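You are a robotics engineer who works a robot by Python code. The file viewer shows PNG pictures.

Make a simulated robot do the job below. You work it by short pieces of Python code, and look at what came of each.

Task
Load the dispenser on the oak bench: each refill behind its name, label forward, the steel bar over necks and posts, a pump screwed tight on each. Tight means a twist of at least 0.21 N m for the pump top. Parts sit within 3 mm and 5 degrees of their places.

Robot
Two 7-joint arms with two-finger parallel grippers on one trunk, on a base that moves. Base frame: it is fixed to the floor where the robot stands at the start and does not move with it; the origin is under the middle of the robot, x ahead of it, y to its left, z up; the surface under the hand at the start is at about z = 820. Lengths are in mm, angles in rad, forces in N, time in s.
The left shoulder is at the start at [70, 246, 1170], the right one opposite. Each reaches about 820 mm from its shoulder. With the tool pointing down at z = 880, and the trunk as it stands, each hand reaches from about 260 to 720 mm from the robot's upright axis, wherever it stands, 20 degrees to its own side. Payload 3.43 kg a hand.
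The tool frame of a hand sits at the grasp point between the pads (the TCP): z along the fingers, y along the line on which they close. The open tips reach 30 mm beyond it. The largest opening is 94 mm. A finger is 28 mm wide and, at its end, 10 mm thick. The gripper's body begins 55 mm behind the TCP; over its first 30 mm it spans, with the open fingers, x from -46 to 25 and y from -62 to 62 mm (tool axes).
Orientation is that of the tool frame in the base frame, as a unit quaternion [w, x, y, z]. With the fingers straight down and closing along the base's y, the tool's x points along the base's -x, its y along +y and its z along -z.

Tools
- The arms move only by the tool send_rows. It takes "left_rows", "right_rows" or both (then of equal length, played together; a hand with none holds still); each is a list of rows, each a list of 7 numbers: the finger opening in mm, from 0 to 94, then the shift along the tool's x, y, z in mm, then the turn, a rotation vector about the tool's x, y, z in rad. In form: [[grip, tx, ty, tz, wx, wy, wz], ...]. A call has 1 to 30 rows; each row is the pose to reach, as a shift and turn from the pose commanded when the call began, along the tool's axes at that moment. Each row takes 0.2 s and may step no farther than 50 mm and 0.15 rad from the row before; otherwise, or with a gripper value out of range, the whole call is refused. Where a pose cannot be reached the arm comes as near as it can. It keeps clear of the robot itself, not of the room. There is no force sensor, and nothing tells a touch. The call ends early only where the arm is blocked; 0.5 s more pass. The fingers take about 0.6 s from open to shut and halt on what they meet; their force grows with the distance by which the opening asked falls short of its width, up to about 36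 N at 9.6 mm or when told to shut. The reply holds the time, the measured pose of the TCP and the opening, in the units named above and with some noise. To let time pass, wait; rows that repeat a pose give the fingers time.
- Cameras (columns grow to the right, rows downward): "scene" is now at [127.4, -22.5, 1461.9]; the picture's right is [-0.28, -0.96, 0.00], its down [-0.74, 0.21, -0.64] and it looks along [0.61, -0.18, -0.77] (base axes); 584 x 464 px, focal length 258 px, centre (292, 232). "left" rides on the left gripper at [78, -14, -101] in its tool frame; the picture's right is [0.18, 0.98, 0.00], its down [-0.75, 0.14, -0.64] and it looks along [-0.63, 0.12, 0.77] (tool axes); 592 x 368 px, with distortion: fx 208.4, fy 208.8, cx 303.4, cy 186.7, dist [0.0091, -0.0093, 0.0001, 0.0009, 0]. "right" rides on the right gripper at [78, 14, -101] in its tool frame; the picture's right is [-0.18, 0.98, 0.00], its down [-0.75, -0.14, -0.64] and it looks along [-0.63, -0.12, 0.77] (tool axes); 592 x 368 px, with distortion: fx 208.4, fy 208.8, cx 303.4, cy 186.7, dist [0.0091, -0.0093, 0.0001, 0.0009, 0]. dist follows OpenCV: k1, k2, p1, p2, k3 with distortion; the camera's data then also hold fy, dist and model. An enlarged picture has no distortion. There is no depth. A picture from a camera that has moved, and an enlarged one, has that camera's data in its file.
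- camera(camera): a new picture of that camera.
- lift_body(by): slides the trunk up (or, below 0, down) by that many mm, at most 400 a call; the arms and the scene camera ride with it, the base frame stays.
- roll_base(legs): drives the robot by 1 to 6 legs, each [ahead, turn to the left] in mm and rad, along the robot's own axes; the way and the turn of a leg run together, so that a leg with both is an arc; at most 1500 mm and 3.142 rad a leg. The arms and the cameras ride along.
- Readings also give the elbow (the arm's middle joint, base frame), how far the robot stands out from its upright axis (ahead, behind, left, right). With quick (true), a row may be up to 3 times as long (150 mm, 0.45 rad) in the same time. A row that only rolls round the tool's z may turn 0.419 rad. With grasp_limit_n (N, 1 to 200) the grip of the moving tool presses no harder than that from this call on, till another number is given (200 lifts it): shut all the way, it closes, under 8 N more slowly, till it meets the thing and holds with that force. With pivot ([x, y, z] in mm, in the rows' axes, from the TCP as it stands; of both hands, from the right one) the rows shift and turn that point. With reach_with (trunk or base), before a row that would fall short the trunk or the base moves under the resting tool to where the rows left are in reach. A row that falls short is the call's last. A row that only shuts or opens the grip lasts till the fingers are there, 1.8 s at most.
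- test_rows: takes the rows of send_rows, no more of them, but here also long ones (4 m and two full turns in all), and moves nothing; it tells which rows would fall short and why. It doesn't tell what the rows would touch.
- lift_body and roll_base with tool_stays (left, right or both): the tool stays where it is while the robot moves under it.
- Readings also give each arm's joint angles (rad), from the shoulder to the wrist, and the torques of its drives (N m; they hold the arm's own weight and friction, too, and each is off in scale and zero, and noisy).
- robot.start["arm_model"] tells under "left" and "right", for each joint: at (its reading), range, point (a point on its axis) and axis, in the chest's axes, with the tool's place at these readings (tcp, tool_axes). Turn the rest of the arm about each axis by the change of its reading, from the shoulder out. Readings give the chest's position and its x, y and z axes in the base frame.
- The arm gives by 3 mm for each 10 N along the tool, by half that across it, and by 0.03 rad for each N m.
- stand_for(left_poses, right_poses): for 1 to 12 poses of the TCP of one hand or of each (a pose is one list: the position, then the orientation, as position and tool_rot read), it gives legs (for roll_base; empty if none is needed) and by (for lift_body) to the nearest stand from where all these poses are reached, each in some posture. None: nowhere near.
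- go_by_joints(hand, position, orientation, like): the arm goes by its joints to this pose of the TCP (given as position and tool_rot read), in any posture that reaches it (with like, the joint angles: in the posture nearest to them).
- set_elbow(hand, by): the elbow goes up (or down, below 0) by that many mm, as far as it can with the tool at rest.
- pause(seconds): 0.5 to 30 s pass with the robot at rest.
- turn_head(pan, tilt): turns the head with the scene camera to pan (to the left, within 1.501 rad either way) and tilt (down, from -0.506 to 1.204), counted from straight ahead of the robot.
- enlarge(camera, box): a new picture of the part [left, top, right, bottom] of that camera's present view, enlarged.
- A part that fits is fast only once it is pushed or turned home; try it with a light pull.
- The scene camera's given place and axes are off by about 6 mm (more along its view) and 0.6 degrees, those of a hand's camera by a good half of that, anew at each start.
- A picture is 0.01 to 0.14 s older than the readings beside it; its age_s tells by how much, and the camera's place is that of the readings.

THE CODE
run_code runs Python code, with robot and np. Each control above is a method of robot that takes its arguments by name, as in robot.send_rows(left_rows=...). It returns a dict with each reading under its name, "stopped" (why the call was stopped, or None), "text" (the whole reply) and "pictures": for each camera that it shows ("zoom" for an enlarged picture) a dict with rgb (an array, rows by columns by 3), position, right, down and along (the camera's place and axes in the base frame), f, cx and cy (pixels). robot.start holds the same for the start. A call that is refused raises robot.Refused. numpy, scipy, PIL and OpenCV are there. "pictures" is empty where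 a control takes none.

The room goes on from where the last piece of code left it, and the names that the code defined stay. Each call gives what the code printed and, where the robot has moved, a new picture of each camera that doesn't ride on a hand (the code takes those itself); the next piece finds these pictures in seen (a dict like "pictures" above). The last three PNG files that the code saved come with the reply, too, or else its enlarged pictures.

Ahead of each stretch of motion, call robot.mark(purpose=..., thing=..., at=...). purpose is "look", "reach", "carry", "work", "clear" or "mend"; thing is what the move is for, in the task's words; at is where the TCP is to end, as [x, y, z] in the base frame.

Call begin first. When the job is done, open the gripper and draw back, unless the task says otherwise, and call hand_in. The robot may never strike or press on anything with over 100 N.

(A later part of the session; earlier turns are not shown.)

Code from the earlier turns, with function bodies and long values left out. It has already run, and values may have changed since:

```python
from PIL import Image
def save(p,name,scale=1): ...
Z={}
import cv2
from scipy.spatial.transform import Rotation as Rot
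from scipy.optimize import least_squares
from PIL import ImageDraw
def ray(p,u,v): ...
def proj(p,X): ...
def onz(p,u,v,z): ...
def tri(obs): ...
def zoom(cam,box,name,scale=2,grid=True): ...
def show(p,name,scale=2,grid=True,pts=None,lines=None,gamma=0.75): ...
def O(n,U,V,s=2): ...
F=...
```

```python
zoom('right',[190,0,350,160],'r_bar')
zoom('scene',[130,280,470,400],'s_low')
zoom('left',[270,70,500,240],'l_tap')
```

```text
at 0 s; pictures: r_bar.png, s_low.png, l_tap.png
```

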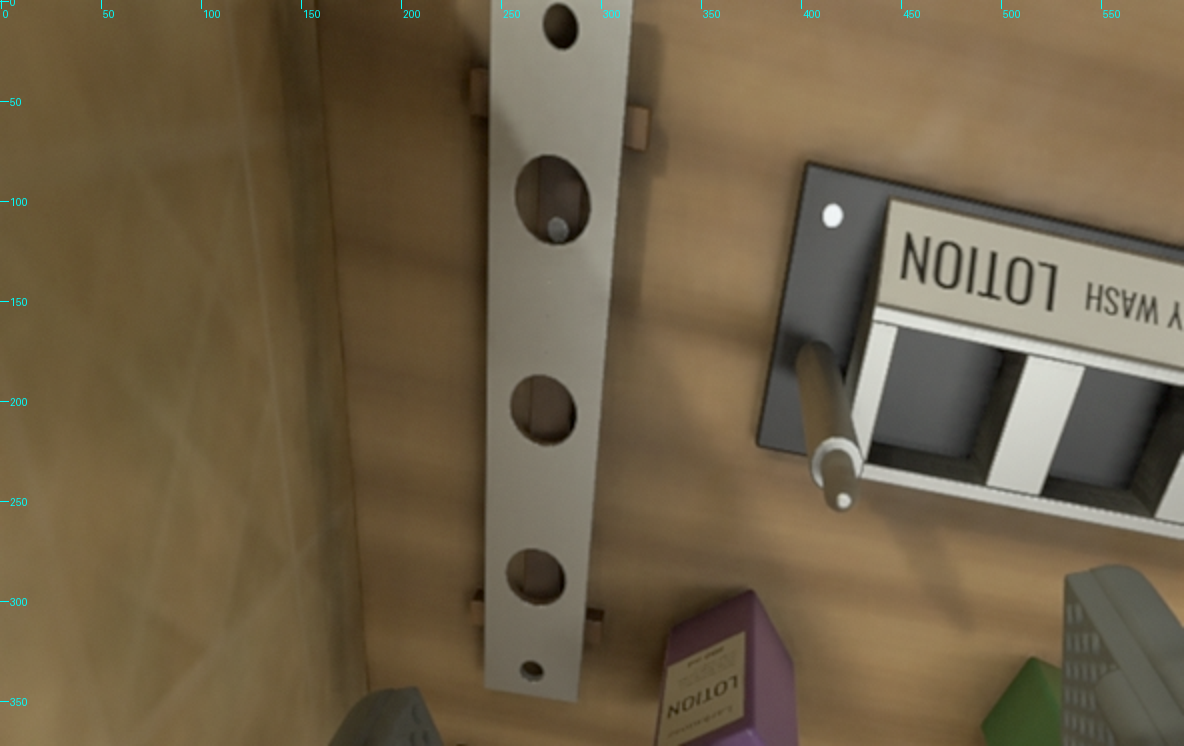

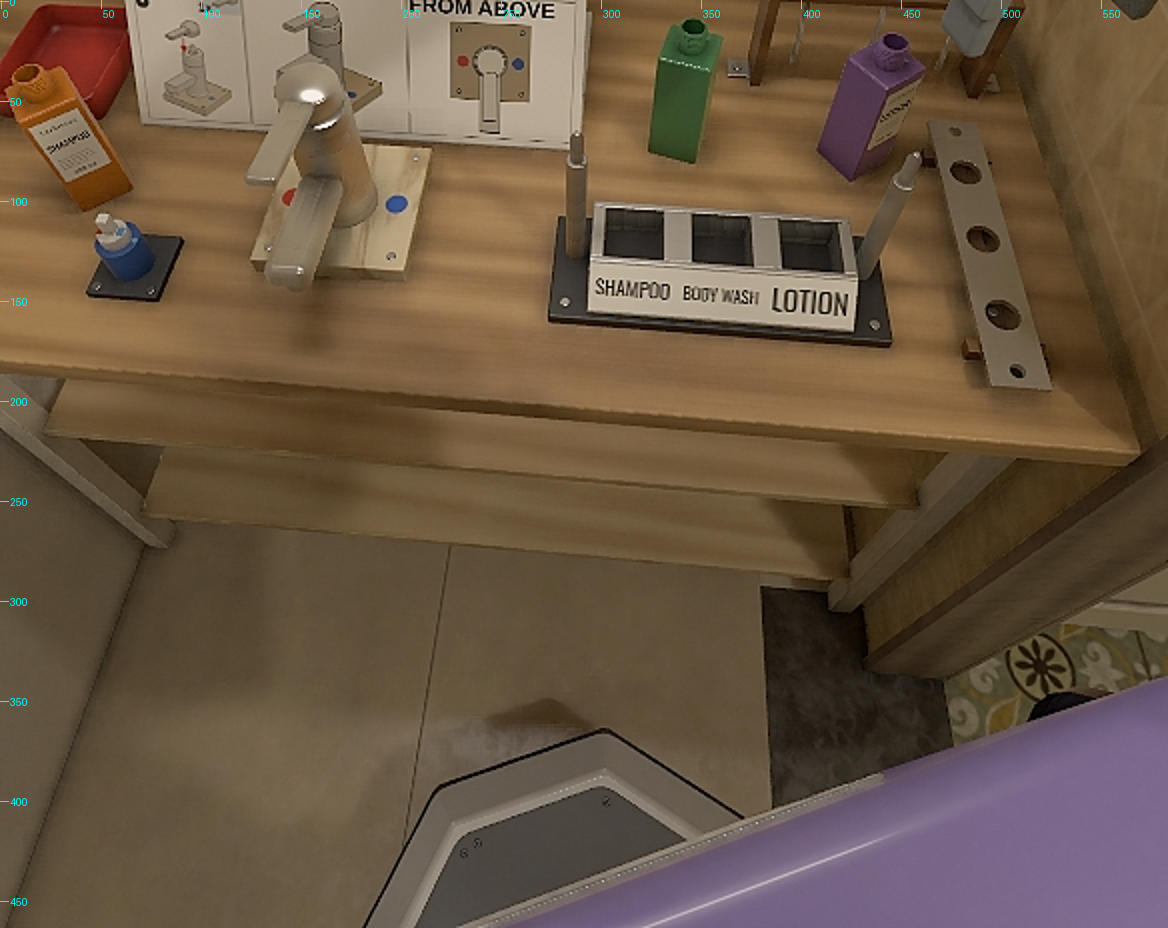

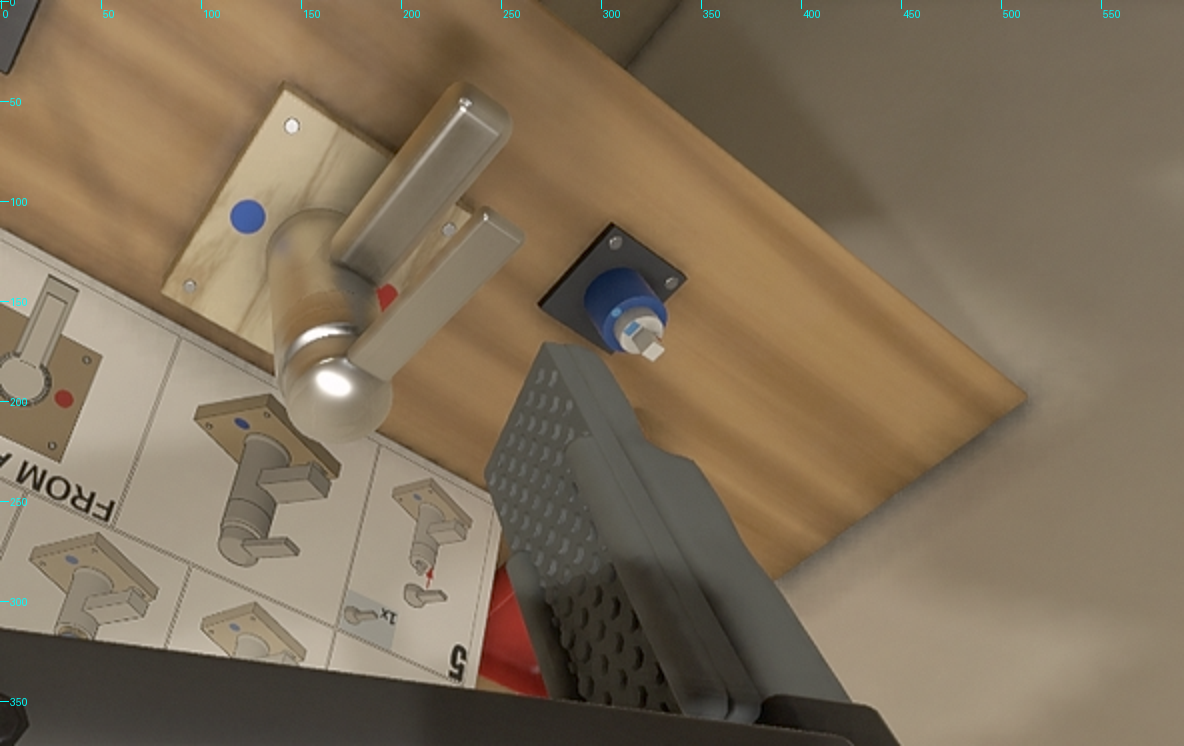

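```python
CAM={n:{'s':'scene','r':'right','l':'left'}[n[0]] for n in Z if n[1:2]=='_'}
def Q(n,U,V,s=2): return (n,U/s-.5,V/s-.5)
FE={
'screwL':[Q('s_disp',111.5,650),Q('r_disp',878,337),Q('l_disp',1016,321)],
'screwR':[Q('s_disp',989,715),Q('r_disp',157,177)],
'tipL':[Q('s_disp',146,173),Q('r_disp',1072,682),Q('l_disp',821,575)],
'tipR':[Q('s_disp',1108,232),Q('r_disp',171,512)],
'shL':[Q('s_disp',145.5,249),Q('r_disp',997,631),Q('l_disp',852,546)],
'shR':[Q('s_disp',1073,307),Q('r_disp',162,468)],
'p1BL':[Q('s_disp',226,383),Q('r_disp',727,569),Q('l_disp',832,502)],
'p1BR':[Q('s_disp',392,394),Q('r_disp',597,543),Q('l_disp',683,411)],
'p1FR':[Q('s_disp',392,531),Q('r_disp',665,399),Q('l_disp',724,254)],
'p1FL':[Q('s_disp',219,520),Q('r_disp',806,428),Q('l_disp',884,361)],
'p2BL':[Q('s_disp',470,401),Q('r_disp',537,531),Q('l_disp',612,369)],
'p2BR':[Q('s_disp',638,412),Q('r_disp',402,505),Q('l_disp',443,265)],
'p2FR':[Q('s_disp',647,550),Q('r_disp',454,354),Q('l_disp',471,89)],
'p2FL':[Q('s_disp',471,537),Q('r_disp',601,386),Q('l_disp',651,207)],
'p3BL':[Q('s_disp',716,418),Q('r_disp',338,493),Q('l_disp',364,219)],
'p3BR':[Q('s_disp',885,428),Q('r_disp',196,467),Q('l_disp',174,103)],
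'p3FR':[Q('s_disp',906,568),Q('r_disp',234,308)],
'p3FL':[Q('s_disp',727,556),Q('r_disp',388,341),Q('l_disp',387,34)],
'neckP':[Q('s_bot',786,352),Q('r_bot',521,423),Q('l_bot',360,284)],
'neckG':[Q('s_bot',213,311),Q('l_green',378,573)],
'barF':[Q('s_bar',473,113),Q('r_bot',261,211),Q('l_bot',376,127)],
'bar1':[Q('s_bar',502,223),Q('r_bar',535,576)],
'bar2':[Q('s_bar',548,404),Q('r_bar',543,409)],
'bar3':[Q('s_bar',602,607),Q('r_bar',552,199)],
'barN':[Q('s_bar',642,759),Q('r_bar',560,25)],
'tube1':[Q('s_bot',494,408),Q('r_bot',601,441),Q('l_bot',764,491)],
'tube2':[Q('r_bot',431,417),Q('l_bot',594,412)],
'tube3':[Q('s_bot',904,431),Q('r_bot',254,391)],
'cs1':[Q('s_sh',588,807),Q('l_tap',671,283)],
'cs2':[Q('s_sh',735,818),Q('l_tap',615,243)],
'ts1':[Q('s_sh',1052,703),Q('l_tap',449,229)],
'ts2':[Q('s_low',391,257),Q('l_tap',292,125)],
'ts3':[Q('s_low',415,158),Q('l_tap',189,286)],
'blue':[Q('s_low',397,204),Q('l_tap',247,216),Q('r_disp',1119,643)],
'rackscrew':[Q('s_bot',338,423),Q('r_bot',722,442)],
}
SAMEZ=[[k for k in FE if k[0]=='p' and k[1].isdigit()],['screwL','screwR'],['tipL','tipR'],['shL','shR'],['neckP','neckG'],['barF','bar1','bar2','bar3','barN'],['tube1','tube2','tube3'],['cs1','cs2'],['ts1','ts2','ts3']]
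SAMEXY=[['tipL','shL'],['tipR','shR']]
CORR={c:np.zeros(6) for c in['scene','left','right']}
def corr(p,c):
    M=np.array([p['right'],p['down'],p['along']]).T
    U_,_,V_=np.linalg.svd(M);M=U_@V_
    M2=M@Rot.from_rotvec(c[3:]).as_matrix()
    q=dict(p);q['position']=np.array(p['position'])+M@c[:3];q['right'],q['down'],q['along']=M2.T
    return q
def C(n): return corr(Z[n],CORR[CAM[n]])
def BA(FE,SAMEZ,SAMEXY,verbose=True):
    keys=list(FE);cams=['scene','left','right']
    X0=np.array([tri([(C(n),u,v) for n,u,v in FE[k]])[0] for k in keys])
    sig={'scene':[5,5,8,.009,.009,.009],'left':[3,3,4,.005,.005,.005],'right':[3,3,4,.005,.005,.005]}
    names=sorted({n for k in keys for n,_,_ in FE[k]})
    idx={n:[(i,u,v) for i,k in enumerate(keys) for m,u,v in FE[k] if m==n] for n in names}
    def res(x):
        cs={c:x[6*i:6*i+6] for i,c in enumerate(cams)};X=x[18:].reshape(-1,3);r=[]
        for n in names:
            p=corr(Z[n],cs[CAM[n]]);a=np.array(idx[n])
            r+=list(((proj(p,X[a[:,0].astype(int)])-a[:,1:])/0.7).ravel())
        for c in cams: r+=list(cs[c]/sig[c])
        for g in SAMEZ:
            z=X[[keys.index(k) for k in g],2];r+=list((z-z.mean())/0.2)
        for g in SAMEXY:
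            z=X[[keys.index(k) for k in g],:2];r+=list(((z-z.mean(0))/0.2).ravel())
        return np.array(r)
    s=least_squares(res,np.r_[np.concatenate([CORR[c] for c in cams]),X0.ravel()],loss='soft_l1',x_scale='jac')
    for i,c in enumerate(cams): CORR[c]=s.x[6*i:6*i+6];print(c,CORR[c][:3].round(1),np.degrees(CORR[c][3:]).round(2))
    X=dict(zip(keys,s.x[18:].reshape(-1,3)))
    print('rms',np.sqrt(np.mean(s.fun**2)))
    if verbose:
        for k in keys: print(k,X[k].round(1),[np.round(np.linalg.norm(proj(C(n),X[k])[0]-[u,v]),1) for n,u,v in FE[k]])
    return X
X=BA(FE,SAMEZ,SAMEXY)
```

```text
scene [-1.9 -2.7  0.2] [ 0.26 -0.58  0.23]
left [-0.5  0.5 -1.8] [ 0.39 -0.06 -0.06]
right [-0.  -1.7  1.4] [-0.1  -0.11 -0.12]
rms 0.39320356756542596
screwL [ 470.7 -118.9  828.1] [np.float64(0.0), np.float64(0.2), np.float64(0.1)]
screwR [ 382.6 -347.8  828. ] [np.float64(0.3), np.float64(0.2)]
tipL [ 513.6 -141.1  983. ] [np.float64(0.2), np.float64(0.0), np.float64(0.3)]
tipR [ 429.1 -360.4  983. ] [np.float64(0.4), np.float64(0.1)]
shL [ 513.7 -141.1  952.6] [np.float64(0.3), np.float64(0.2), np.float64(0.3)]
shR [ 429.  -360.4  952.6] [np.float64(0.3), np.float64(0.5)]
p1BL [ 527.5 -170.4  861.4] [np.float64(0.3), np.float64(0.1), np.float64(0.4)]
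p1BR [ 509.9 -215.6  861.4] [np.float64(0.6), np.float64(0.1), np.float64(0.4)]
p1FR [ 466.3 -199.6  861.4] [np.float64(0.7), np.float64(0.1), np.float64(0.7)]
p1FL [ 484.  -153.8  861.3] [np.float64(0.8), np.float64(0.4), np.float64(1.1)]
p2BL [ 501.9 -236.1  861.3] [np.float64(0.8), np.float64(0.2), np.float64(0.4)]
p2BR [ 484.2 -281.5  861.4] [np.float64(0.1), np.float64(0.9), np.float64(0.4)]
p2FR [ 440.9 -265.3  861.4] [np.float64(0.5), np.float64(0.2), np.float64(0.2)]
p2FL [ 458.7 -219.8  861.3] [np.float64(0.1), np.float64(0.2), np.float64(0.4)]
p3BL [ 476.7 -301.9  861.3] [np.float64(1.2), np.float64(0.2), np.float64(0.5)]
p3BR [ 459.4 -347.2  861.3] [np.float64(0.3), np.float64(0.6), np.float64(0.2)]
p3FR [ 415.7 -330.9  861.4] [np.float64(0.1), np.float64(0.1)]
p3FL [ 433.2 -285.4  861.3] [np.float64(0.3), np.float64(0.4), np.float64(0.1)]
neckP [ 548.  -417.9  963.8] [np.float64(0.5), np.float64(0.2), np.float64(0.1)]
neckG [ 610.6 -270.   963.8] [np.float64(1.0), np.float64(0.3)]
barF [ 534.4 -511.8  835.5] [np.float64(0.0), np.float64(0.2), np.float64(0.3)]
bar1 [ 490.  -494.9  835.5] [np.float64(0.3), np.float64(0.5)]
bar2 [ 424.4 -469.3  835.5] [np.float64(0.3), np.float64(0.4)]
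bar3 [ 358.9 -444.3  835.5] [np.float64(0.2), np.float64(0.3)]
barN [ 315.  -427.4  835.5] [np.float64(0.0), np.float64(0.0)]
tube1 [ 662.6 -410.8  831.8] [np.float64(0.4), np.float64(0.4), np.float64(0.6)]
tube2 [ 637.7 -476.2  831.8] [np.float64(0.3), np.float64(0.4)]
tube3 [ 611.9 -542.1  831.8] [np.float64(0.1), np.float64(0.1)]
cs1 [596.8 249.2 823.5] [np.float64(0.0), np.float64(0.1)]
cs2 [580.  205.7 823.5] [np.float64(0.1), np.float64(0.2)]
ts1 [585.6 106.7 835.9] [np.float64(0.3), np.float64(0.5)]
ts2 [547.6   8.9 835.9] [np.float64(0.4), np.float64(0.2)]
ts3 [645.5 -29.2 835.9] [np.float64(0.7), np.float64(0.4)]
blue [598.3  -4.6 836.7] [np.float64(0.5), np.float64(0.3), np.float64(0.2)]
rackscrew [ 681.  -361.8  820.4] [np.float64(0.0), np.float64(0.0)]
at 0 s; pictures: none, as the robot has not moved
```

```python
D0=(X['shL']+X['shR'])/2;bb=(X['shL']-X['shR']);bb[2]=0;bb/=np.linalg.norm(bb);aa=np.array([bb[1],-bb[0],0]);zz=np.array([0,0,1.])
YAW=np.arctan2(aa[1],aa[0]);print(np.degrees(YAW),D0)
D0[2]=0
def toB(P): P=np.array(P,float)-D0;return np.array([P@aa,P@bb,P[2]]).round(1)
def frB(a,b,z): return D0+a*aa+b*bb+z*zz
for k in X: print(k,toB(X[k]))
def T(*o): 
    P,e=tri([(C(n),U/2-.5,V/2-.5) for n,U,V in o]);return P,toB(P),e
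def H(n,U,V,z): 
    P=onz(C(n),U/2-.5,V/2-.5,z);return P.round(1),toB(P)
print('purple top front',T(('s_bot',763,487),('r_bot',553,288),('l_bot',433,188)))
print('purple top left',T(('s_bot',649,397),('r_bot',624,398),('l_bot',537,335)))
print('purple top right',T(('s_bot',872,428),('r_bot',419,346),('l_bot',309,203)))
print('purple bot front',T(('s_bot',660,747),('r_bot',556,101),('l_bot',695,143)))
print('purple bot left',T(('s_bot',562,660),('r_bot',612,198),('l_bot',761,265)))
print('green bot FL',T(('s_bot',84,664),('r_bot',931,191),('l_bot',1127,431)))
print('green bot FR',T(('s_bot',217,698),('r_bot',863,285),('l_bot',1042,359)))
print('rack FL top',T(('s_bot',433,218),('r_bot',734,598),('l_bot',716,587)))
print('rack BL top',T(('s_bot',424,130),('r_bot',705,681),('l_bot',714,668)))
print('rack FL bot',T(('s_bot',374,478),('r_bot',704,392),('l_bot',875,484)))
for U,V in [(655,0),(955,928),(690,0),(1005,928)]: print('edge',H('s_bar',U,V,819))
for U,V in [(0,193),(400,210)]: print('back',H('s_bot',U,V,819))
for U,V in [(0,470),(350,0)]: print('leftedge',H('s_sh',U,V,819))
for U,V in [(0,360),(1137,452)]: print('front',H('s_low',U,V,819))
for U,V in [(557,608),(689,546)]: print('sh bottom',H('s_sh',U,V,819))
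print('sh neck',H('s_sh',404,236,963.8))
for U,V in [(398,82),(533,89),(570,797),(736,808)]: print('bar',H('s_bar',U,V,835.5))
zoom('scene',[350,170,405,214],'s_pump')
zoom('right',[235,185,330,230],'r_pump')
zoom('left',[0,80,125,155],'l_pump')
CAM.update(s_pump='scene',r_pump='right',l_pump='left')
```

```text
-21.10276752188177 [ 471.3520203  -250.72990353  952.61335069]
screwL [-48.1 122.8 828.1]
screwR [ -47.9 -122.5  828. ]
tipL [-1.000e-01  1.175e+02  9.830e+02]
tipR [ 1.000e-01 -1.175e+02  9.830e+02]
shL [  0.  117.6 952.6]
shR [   0.  -117.6  952.6]
p1BL [ 23.4  95.1 861.4]
p1BR [ 23.3  46.6 861.4]
p1FR [-23.1  45.9 861.4]
p1FL [-23.1  94.9 861.3]
p2BL [ 23.2  24.6 861.3]
p2BR [ 23.1 -24.1 861.4]
p2FR [-23.1 -24.5 861.4]
p2FL [-23.   24.3 861.3]
p3BL [ 23.4 -45.8 861.3]
p3BR [ 23.6 -94.3 861.3]
p3FR [-23.  -94.8 861.4]
p3FL [-23.1 -46.1 861.3]
neckP [ 131.7 -128.4  963.8]
neckG [136.9  32.2 963.8]
barF [ 152.8 -220.9  835.5]
bar1 [ 105.3 -221.1  835.5]
bar2 [  34.8 -220.8  835.5]
bar3 [ -35.2 -221.   835.5]
barN [ -82.3 -221.1  835.5]
tube1 [236.  -80.5 831.8]
tube2 [ 236.4 -150.5  831.8]
tube3 [ 236.  -221.2  831.8]
cs1 [-63.  511.6 823.5]
cs2 [-63.  465.  823.5]
ts1 [-22.1 374.6 835.9]
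ts2 [-22.4 269.6 835.9]
ts3 [ 82.7 269.3 835.9]
blue [ 29.9 275.3 836.7]
rackscrew [235.6 -28.2 820.4]
purple top front (array([ 522. , -404. ,  939.1]), array([ 102.4, -124.8,  939.1]), [0.2, 0.2, 0.3])
purple top left (array([ 563. , -390.3,  939.6]), array([135.8, -97.2, 939.6]), [0.5, 0.4, 0.7])
purple top right (array([ 533.9, -445.4,  939.2]), array([ 128.4, -159.1,  939.2]), [0.3, 0.2, 0.4])
purple bot front (array([ 520.8, -403.1,  817.9]), array([ 101. , -124.3,  817.9]), [0.6, 0.4, 0.7])
purple bot left (array([ 562.5, -390. ,  817.5]), array([135.2, -97.1, 817.5]), [0.3, 0.6, 0.7])
green bot FL (array([ 626.5, -258.4,  765.4]), array([147.5,  48.7, 765.4]), [14.5, 14.6, 0.7])
green bot FR (array([ 604.5, -291.2,  794.4]), array([138.8,  10.2, 794.4]), [8.5, 23.7, 15.9])
rack FL top (array([ 656.4, -366.1,  935.6]), array([214.2, -41. , 935.6]), [0.8, 0.3, 0.5])
rack BL top (array([ 697.1, -380.8,  935.5]), array([257.4, -40.1, 935.5]), [0.1, 0.1, 0.0])
rack FL bot (array([ 657.2, -366.3,  815.5]), array([215. , -40.9, 815.5]), [0.6, 0.1, 0.5])
edge (array([ 573.5, -617.4,  819. ]), array([ 227.4, -305.3,  819. ]))
edge (array([ 253.8, -490.2,  819. ]), array([-116.8, -301.7,  819. ]))
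edge (array([ 569.9, -629.5,  819. ]), array([ 228.4, -317.9,  819. ]))
edge (array([ 250. , -503.1,  819. ]), array([-115.7, -315.2,  819. ]))
back (array([ 834.7, -286.9,  819. ]), array([351.9,  97.1, 819. ]))
back (array([ 781. , -431.2,  819. ]), array([353.9, -56.9, 819. ]))
leftedge (array([797.9, 453.9, 819. ]), array([ 51. , 774.9, 819. ]))
leftedge (array([1027.8,  363.9,  819. ]), array([297.8, 773.7, 819. ]))
front (array([551.6, 321.5, 819. ]), array([-131.2,  562.7,  819. ]))
front (array([ 242. , -483.1,  819. ]), array([-130.4, -299.4,  819. ]))
sh bottom (array([681.7, 264.6, 819. ]), array([ 10.8, 556.5, 819. ]))
sh bottom (array([695.9, 223.2, 819. ]), array([ 38.9, 522.9, 819. ]))
sh neck (array([709.6, 250.7, 963.8]), array([ 41.7, 553.5, 963.8]))
bar (array([ 554. , -494.9,  835.5]), array([ 165. , -198.1,  835.5]))
bar (array([ 538.1, -537.4,  835.5]), array([ 165.5, -243.5,  835.5]))
bar (array([ 310.9, -401.9,  835.5]), array([ -95.3, -198.8,  835.5]))
bar (array([ 295.4, -443.5,  835.5]), array([ -94.7, -243.2,  835.5]))
at 0 s; pictures: s_pump.png, r_pump.png, l_pump.png
```

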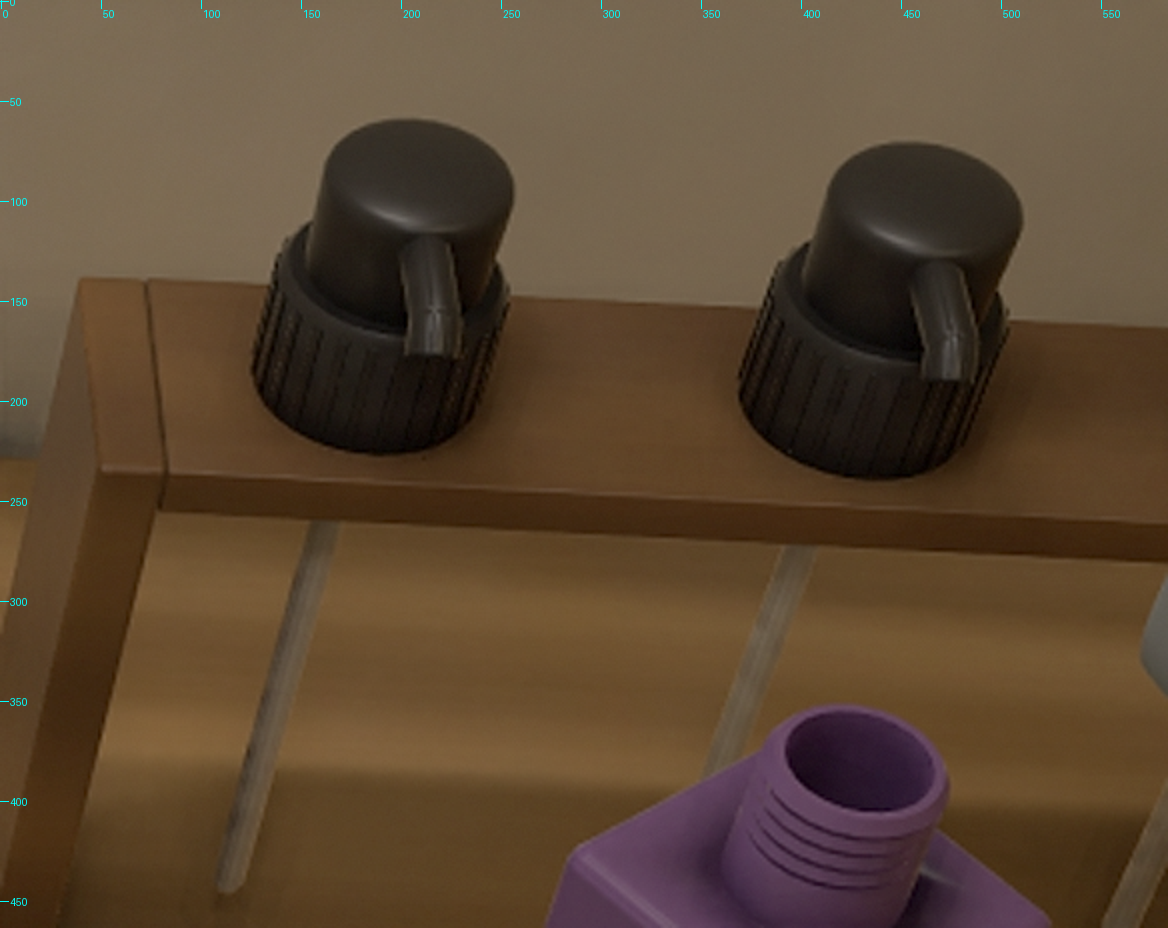

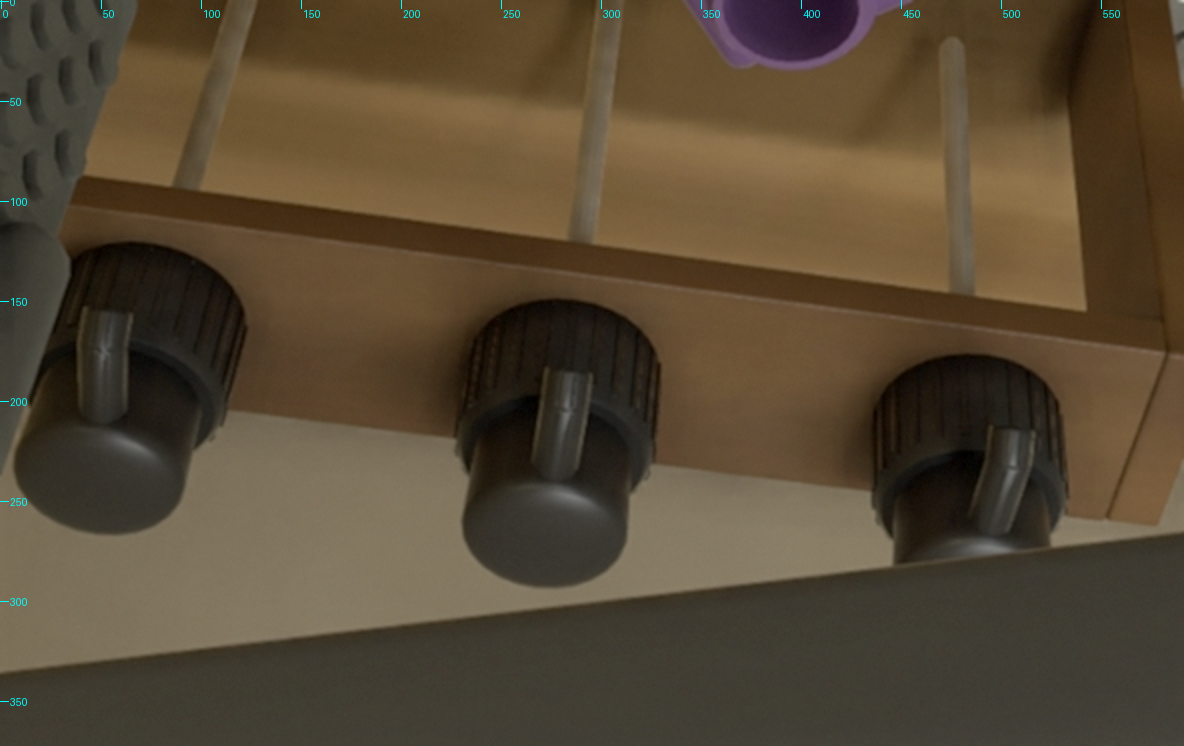

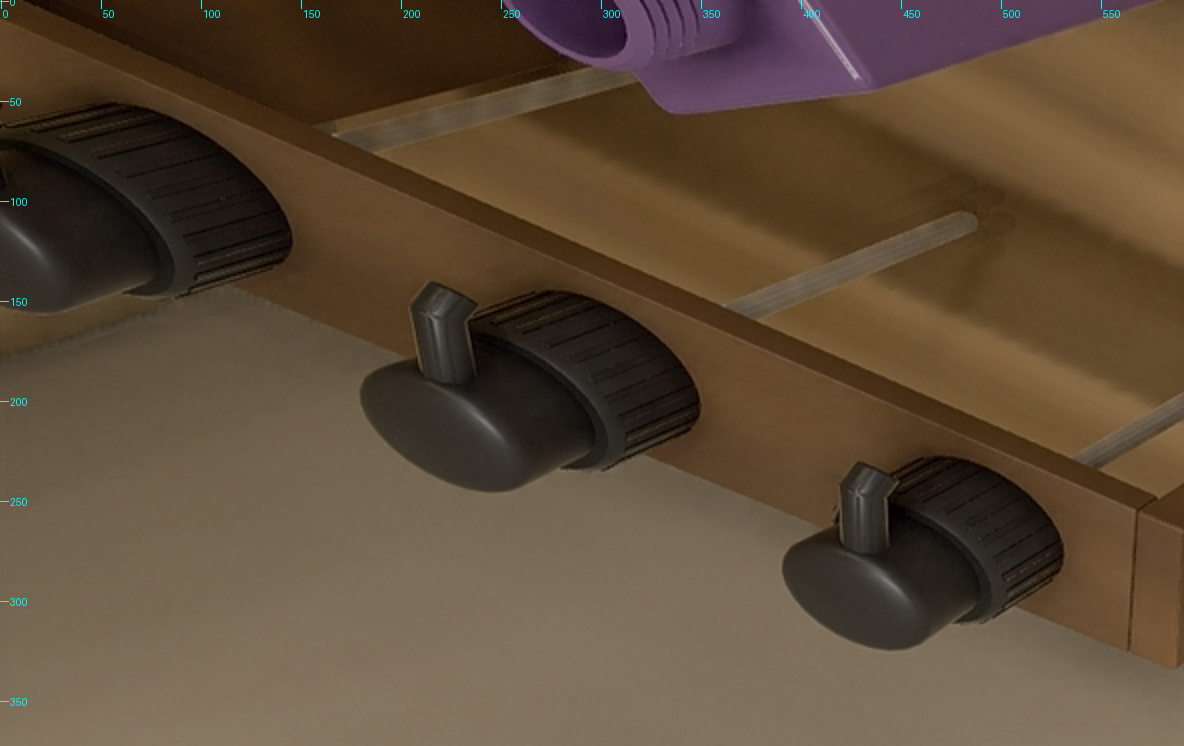

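```python
def circ(c,r,n=40):
    t=np.linspace(0,2*np.pi,n+1);return np.array(c)+r*np.stack([np.cos(t),np.sin(t),0*t],1)
def boxl(c,yaw,w,d,z0,z1):
    e1=np.array([np.cos(yaw),np.sin(yaw),0]);e2=np.array([-np.sin(yaw),np.cos(yaw),0]);c=np.array([c[0],c[1],0])
    cs=[c+s*d/2*e1+t*w/2*e2 for s,t in[(1,1),(1,-1),(-1,-1),(-1,1),(1,1)]]
    L=[np.array([q+z*zz for q in cs]) for z in(z0,z1)]
    L+=[np.array([q+z0*zz,q+z1*zz]) for q in cs[:4]]
    return L
def pumpl(c,z0,rc=18,hc=20,rh=15,ht=44):
    c=np.array([c[0],c[1],0])
    return [circ(c+z0*zz,rc),circ(c+(z0+hc)*zz,rc),circ(c+(z0+hc)*zz,rh),circ(c+(z0+ht)*zz,rh)]
L=[]
for b in(-80.4,-150.7,-221): L+=pumpl(frB(236,b,0),935.6)
for n in['s_pump','r_pump','l_pump']: show(C(n),n,lines=L)
print(T(('s_pump',432,355),('r_pump',1013,428),('l_pump',877,470)))
print(T(('s_pump',946,380),('r_pump',568,370),('l_pump',455,292)))
```

```text
(array([ 634.4, -399.6,  966.7]), array([205.7, -80.2, 966.7]), [0.3, 0.2, 0.2])
(array([ 609.5, -465.5,  966.3]), array([ 206.2, -150.6,  966.3]), [0.2, 0.1, 0.1])
at 0 s; pictures: s_pump.png, r_pump.png, l_pump.png
```

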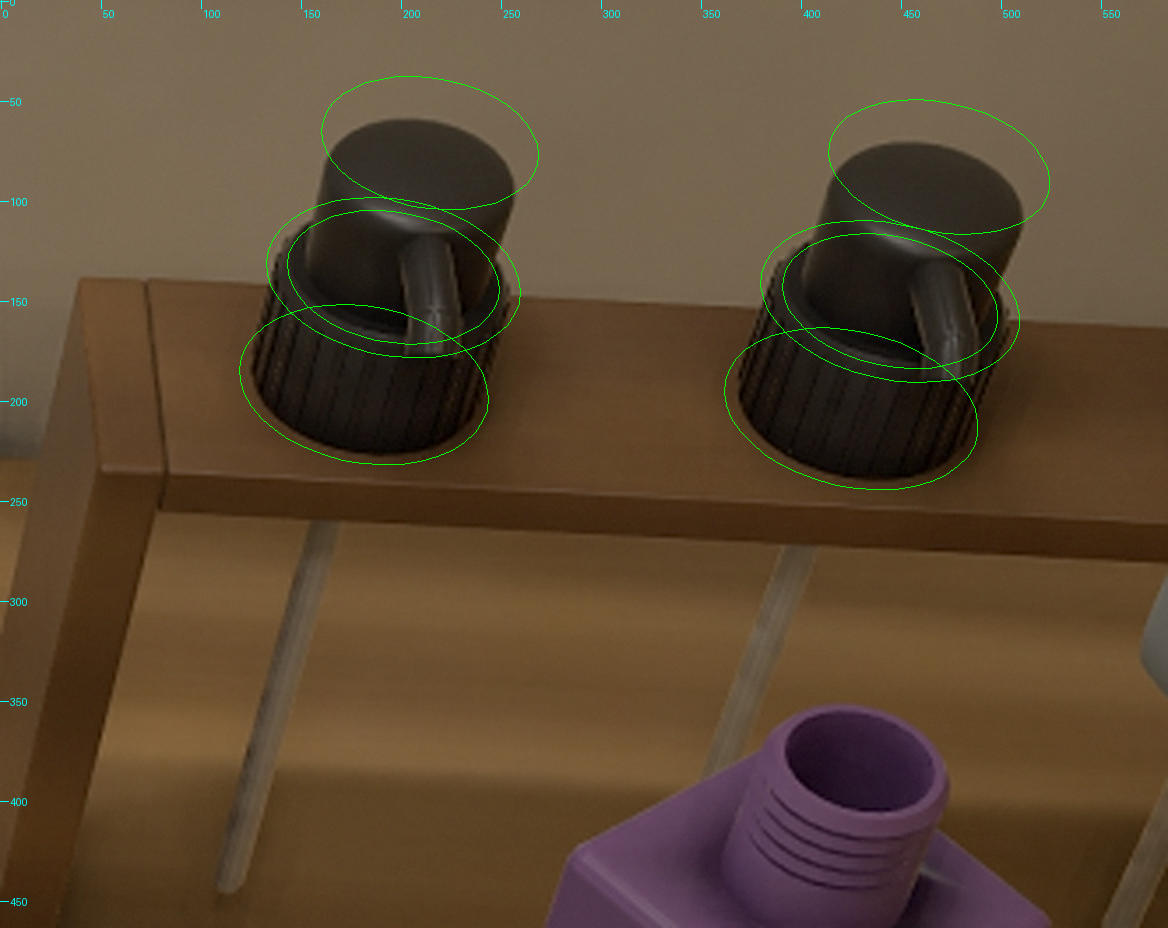

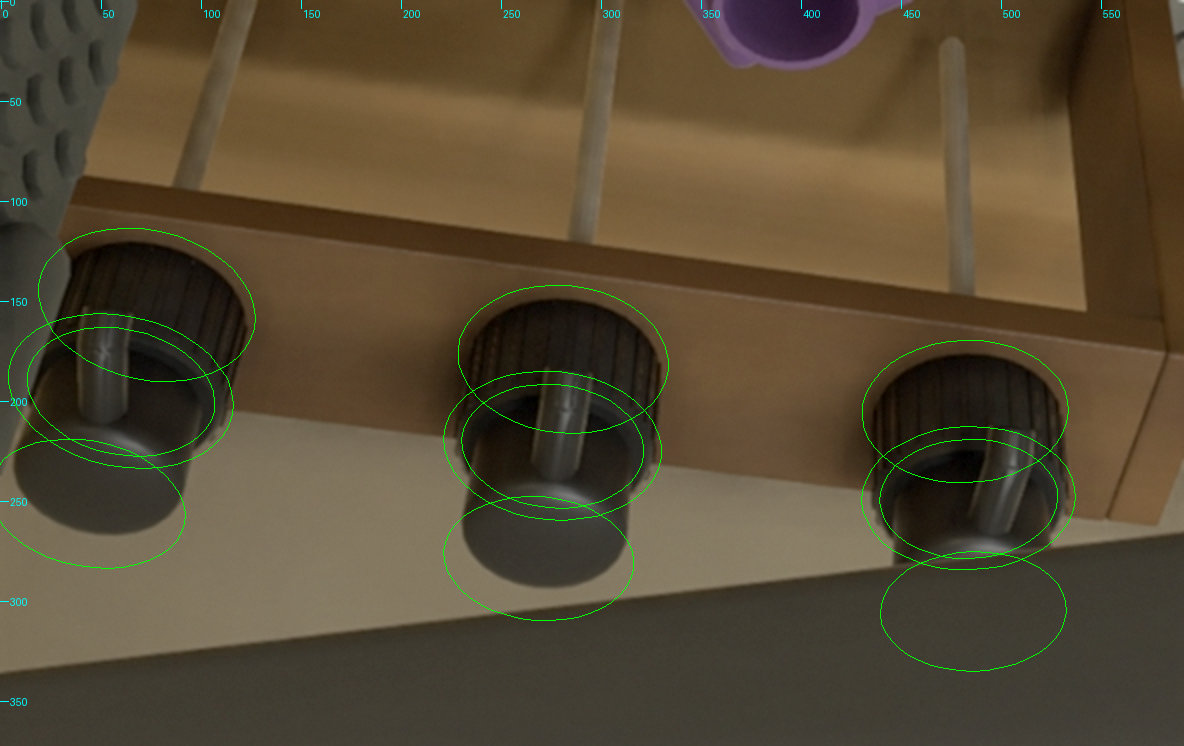

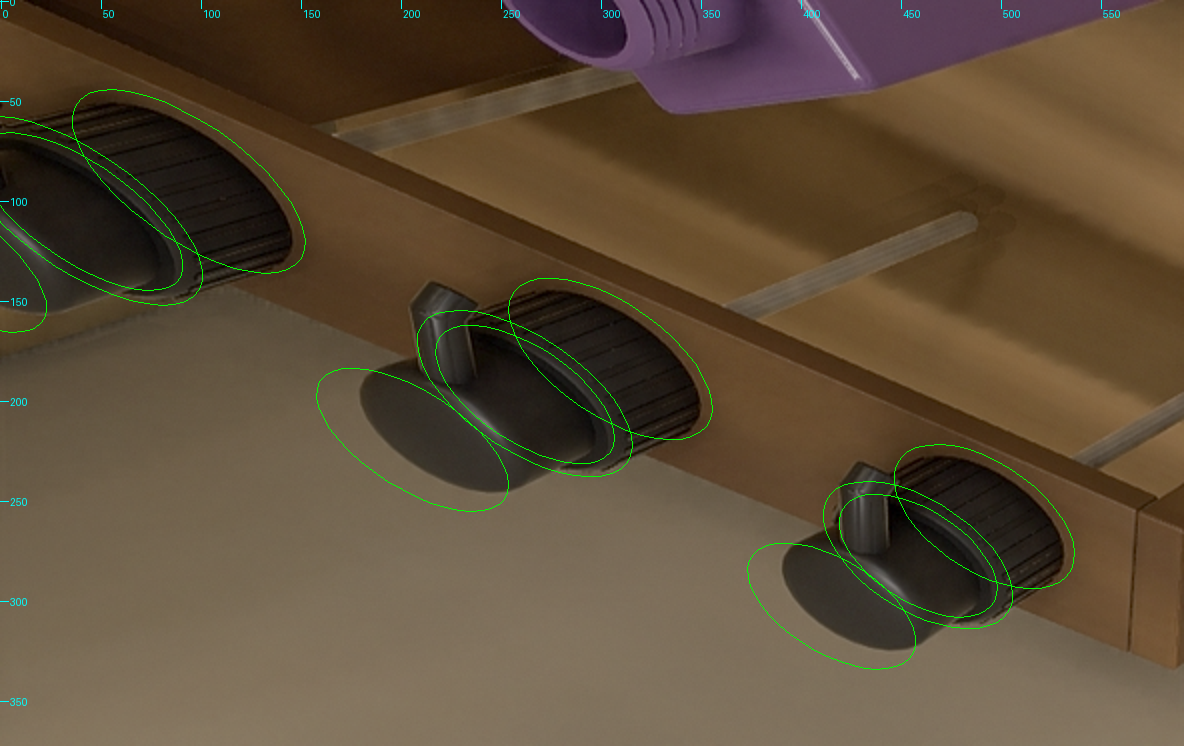

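```python
zoom('scene',[310,193,350,247],'s_green');zoom('scene',[362,198,405,250],'s_purp')
zoom('right',[270,120,330,190],'r_purp');zoom('left',[35,35,145,95],'l_purp')
CAM.update(s_green='scene',s_purp='scene',r_purp='right',l_purp='left')
def hullmask(p,col):
    hsv=cv2.cvtColor(np.asarray(p['rgb']).astype(np.uint8),cv2.COLOR_RGB2HSV).astype(int)
    h,s,v=hsv[...,0],hsv[...,1],hsv[...,2]
    if col=='g': m=(h>28)&(h<85)&(s>60)
    if col=='p': m=((h>125)|(h<3))&(s>40)
    if col=='o': m=(h>7)&(h<22)&(s>195)
    return m
for n,c in[('s_sh','o'),('s_green','g'),('s_purp','p')]:
    m=hullmask(Z[n],c);a=Z[n]['rgb'].copy();a[m]=(a[m]*0.5+np.array([0,128,128])).astype(np.uint8)
    Image.fromarray(a).save('m_'+n+'.png')
```

```text
at 0 s; pictures: m_s_sh.png, m_s_green.png, m_s_purp.png
```

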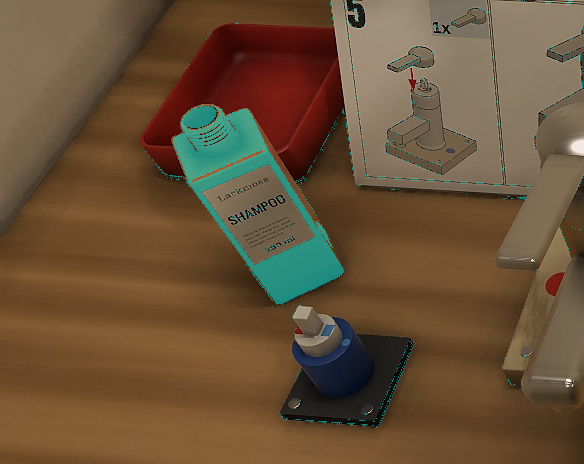

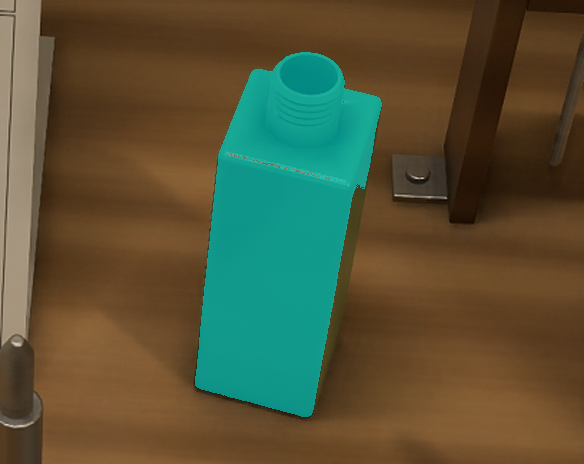

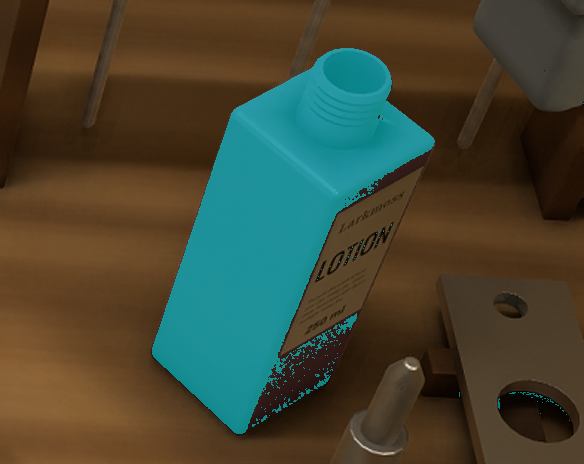

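```python
from scipy.spatial import ConvexHull
from scipy.ndimage import map_coordinates,gaussian_filter
def lab(p):
    a=cv2.cvtColor(((np.asarray(p['rgb'])/255.)**0.8).astype(np.float32),cv2.COLOR_RGB2LAB)
    return np.stack([gaussian_filter(a[...,i],0.8) for i in range(3)],-1)
def silfit(model,x0,pics,sig,steps=(10,6,4,3,2),gmin=1.0,excl=None,verbose=True):
    # model(x)-> list of convex point clouds ; pics: list of picture dicts
    x=np.array(x0,float);x00=x.copy();labs=[lab(p) for p in pics]
    for w in steps:
        parts=model(x);obs=[]
        for pi,(p,A) in enumerate(zip(pics,labs)):
            Hh,Ww=A.shape[:2];qs=[proj(p,P) for P in parts];hs=[ConvexHull(q) for q in qs]
            for k,(q,h) in enumerate(zip(qs,hs)):
                vs=h.vertices;I=[];J=[];Tt=[];N=[]
                acc=0
                for i,j in zip(vs,np.roll(vs,-1)):
                    d=q[j]-q[i];l=np.linalg.norm(d)
                    if l<1e-6: continue
                    s=acc
                    while s<l:
                        I.append(i);J.append(j);Tt.append(s/l);N.append([d[1]/l,-d[0]/l]);s+=4
                    acc=s-l
                I,J,Tt,N=map(np.array,(I,J,Tt,N));pt=q[I]*(1-Tt[:,None])+q[J]*Tt[:,None]
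                ok=(pt[:,0]>w+2)&(pt[:,0]<Ww-w-3)&(pt[:,1]>w+2)&(pt[:,1]<Hh-w-3)
                for m,h2 in enumerate(hs):
                    if m!=k: ok&=(pt@h2.equations[:,:2].T+h2.equations[:,2]).max(1)>2
                if excl is not None: ok&=~excl(pi,k,pt)
                if not ok.any(): continue
                I,J,Tt,N,pt=I[ok],J[ok],Tt[ok],N[ok],pt[ok]
                ss=np.arange(-w-1,w+1.01,.25);sp=pt[:,None]+ss[None,:,None]*N[:,None]
                pr=np.stack([map_coordinates(A[...,c],[sp[...,1],sp[...,0]],order=1) for c in range(3)],-1)
                g=np.linalg.norm(pr[:,8:]-pr[:,:-8],axis=-1)/2;s2=ss[4:-4]
                b=(g*np.exp(-(s2/(1.5*w))**2)).argmax(1);gm=g[np.arange(len(b)),b];ok=(gm>gmin)&(b>0)&(b<len(s2)-1)
                obs.append((pi,k,I[ok],J[ok],Tt[ok],N[ok],(pt+s2[b][:,None]*N)[ok]))
        def res(y):
            parts=model(y);r=[(y-x00)/np.array(sig)]
            for pi,k,I,J,Tt,N,tg in obs:
                if len(I)==0: continue
                q=proj(pics[pi],parts[k]);r.append((((q[I]*(1-Tt[:,None])+q[J]*Tt[:,None])-tg)*N).sum(1)/1.0)
            return np.concatenate(r)
        s=least_squares(res,x,loss='cauchy',x_scale=np.array(sig));x=s.x
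    if verbose: print('n',len(s.fun),'med',np.median(abs(s.fun)).round(2))
    return x
def sil(p,parts):
    L=[]
    for P in parts:
        v=ConvexHull(proj(p,P)).vertices;L.append(P[np.r_[v,v[0]]])
    return L
_sp=np.array([[np.cos(e)*np.cos(t),np.cos(e)*np.sin(t),np.sin(e)] for e in np.linspace(0,np.pi/2,4) for t in np.linspace(0,np.pi/2,4)])
def rbox(dx,dy,z0,z1,r):
    out=[]
    for sx in(1,-1):
        for sy in(1,-1):
            for sz in(1,-1):
                out.append(np.array([sx*(dx/2-r),sy*(dy/2-r),z1-r if sz>0 else z0+r])+r*_sp*[sx,sy,sz])
    return np.concatenate(out)
def cyl(r,z0,z1,n=48): return np.concatenate([circ([0,0,z0],r,n)[:-1],circ([0,0,z1],r,n)[:-1]])
def Rz(t): return Rot.from_rotvec([0,0,t]).as_matrix()
def bottle(x,y,z,yaw,d,w,h,rn,hn,r=2):
    # yaw: direction of the label's normal
    return [P@Rz(yaw).T+[x,y,z] for P in(rbox(d,w,0,h,r),cyl(rn,h-1,hn))]
pp=[C(n) for n in['s_purp','r_purp','l_purp']]
y0=np.arctan2(-390+403,562.5-521)+np.pi
xp=silfit(lambda x:bottle(*x),[548,-418,816.5,y0,44,45,123.5,12.5,147],pp,[5,5,5,.2,5,5,5,3,5])
print(xp.round(2),np.degrees(xp[3]))
for n,p in zip(['s_purp','r_purp','l_purp'],pp): show(p,n,lines=sil(p,bottle(*xp)))
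```

```text
n 737 med 0.52
[ 548.71 -417.95  815.39    3.43   45.54   45.25  125.53   11.83  146.79] 196.7048264732192
at 0 s; pictures: s_purp.png, r_purp.png, l_purp.png
```

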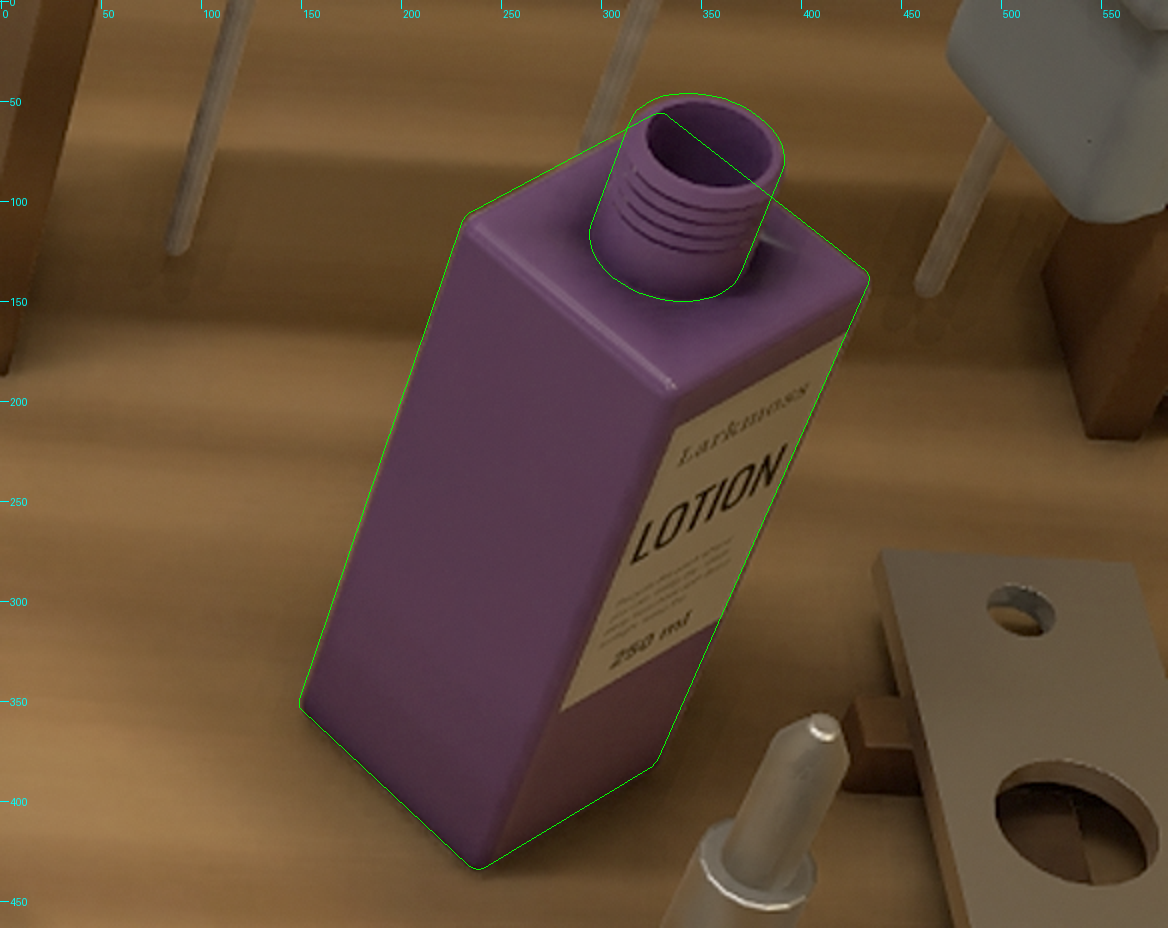

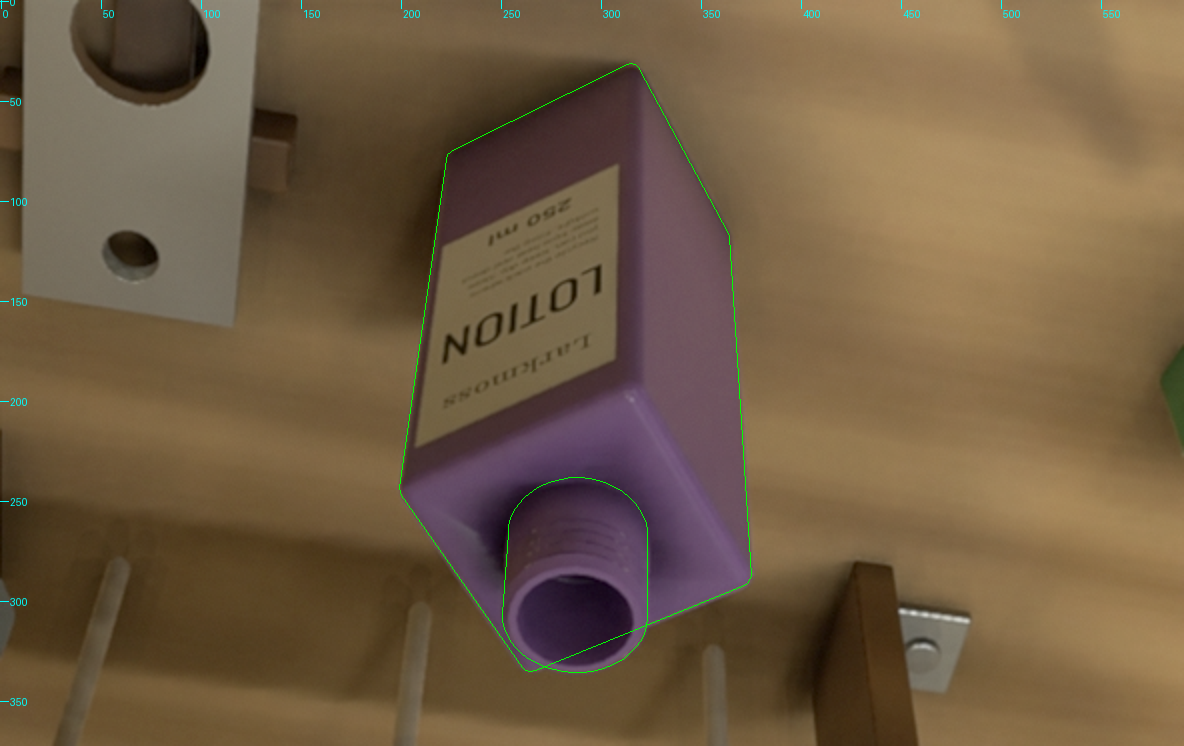

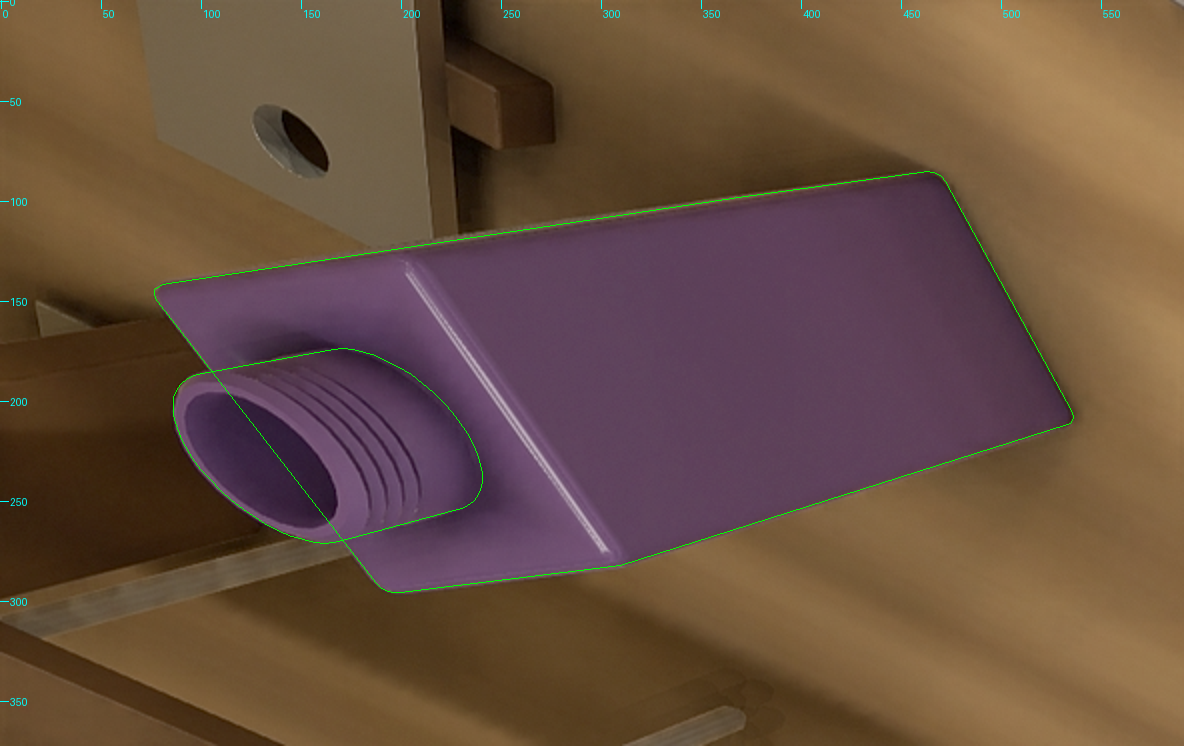

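```python
BD=(45.3,45.3,125.3,11.9,147.3)
pg=[C(n) for n in['s_green','l_green']]
xg=silfit(lambda x:bottle(*x,*BD),[610.6,-270,815.6,np.radians(58)],pg,[5,5,1,.2],steps=(16,10,6,4,3,2))
print(xg.round(2),np.degrees(xg[3]),toB(xg[:3]))
ps=[C('s_sh')]
xs=silfit(lambda x:bottle(*x,*BD),[711,251,815.6,np.radians(199)],ps,[5,5,.5,.2],steps=(10,6,4,3,2))
print(xs.round(2),np.degrees(xs[3]),toB(xs[:3]))
for n,p in zip(['s_green','l_green'],pg): show(p,n,lines=sil(p,bottle(*xg,*BD)))
show(ps[0],'s_sh',lines=sil(ps[0],bottle(*xs,*BD)))
```

```text
n 459 med 0.27
[ 611.37 -270.73  814.49    0.93] 53.373397904005955 [137.8  31.8 814.5]
n 146 med 0.23
[710.91 251.74 815.58   3.46] 198.03880618108494 [ 42.6 555.  815.6]
at 0 s; pictures: s_green.png, l_green.png, s_sh.png
```

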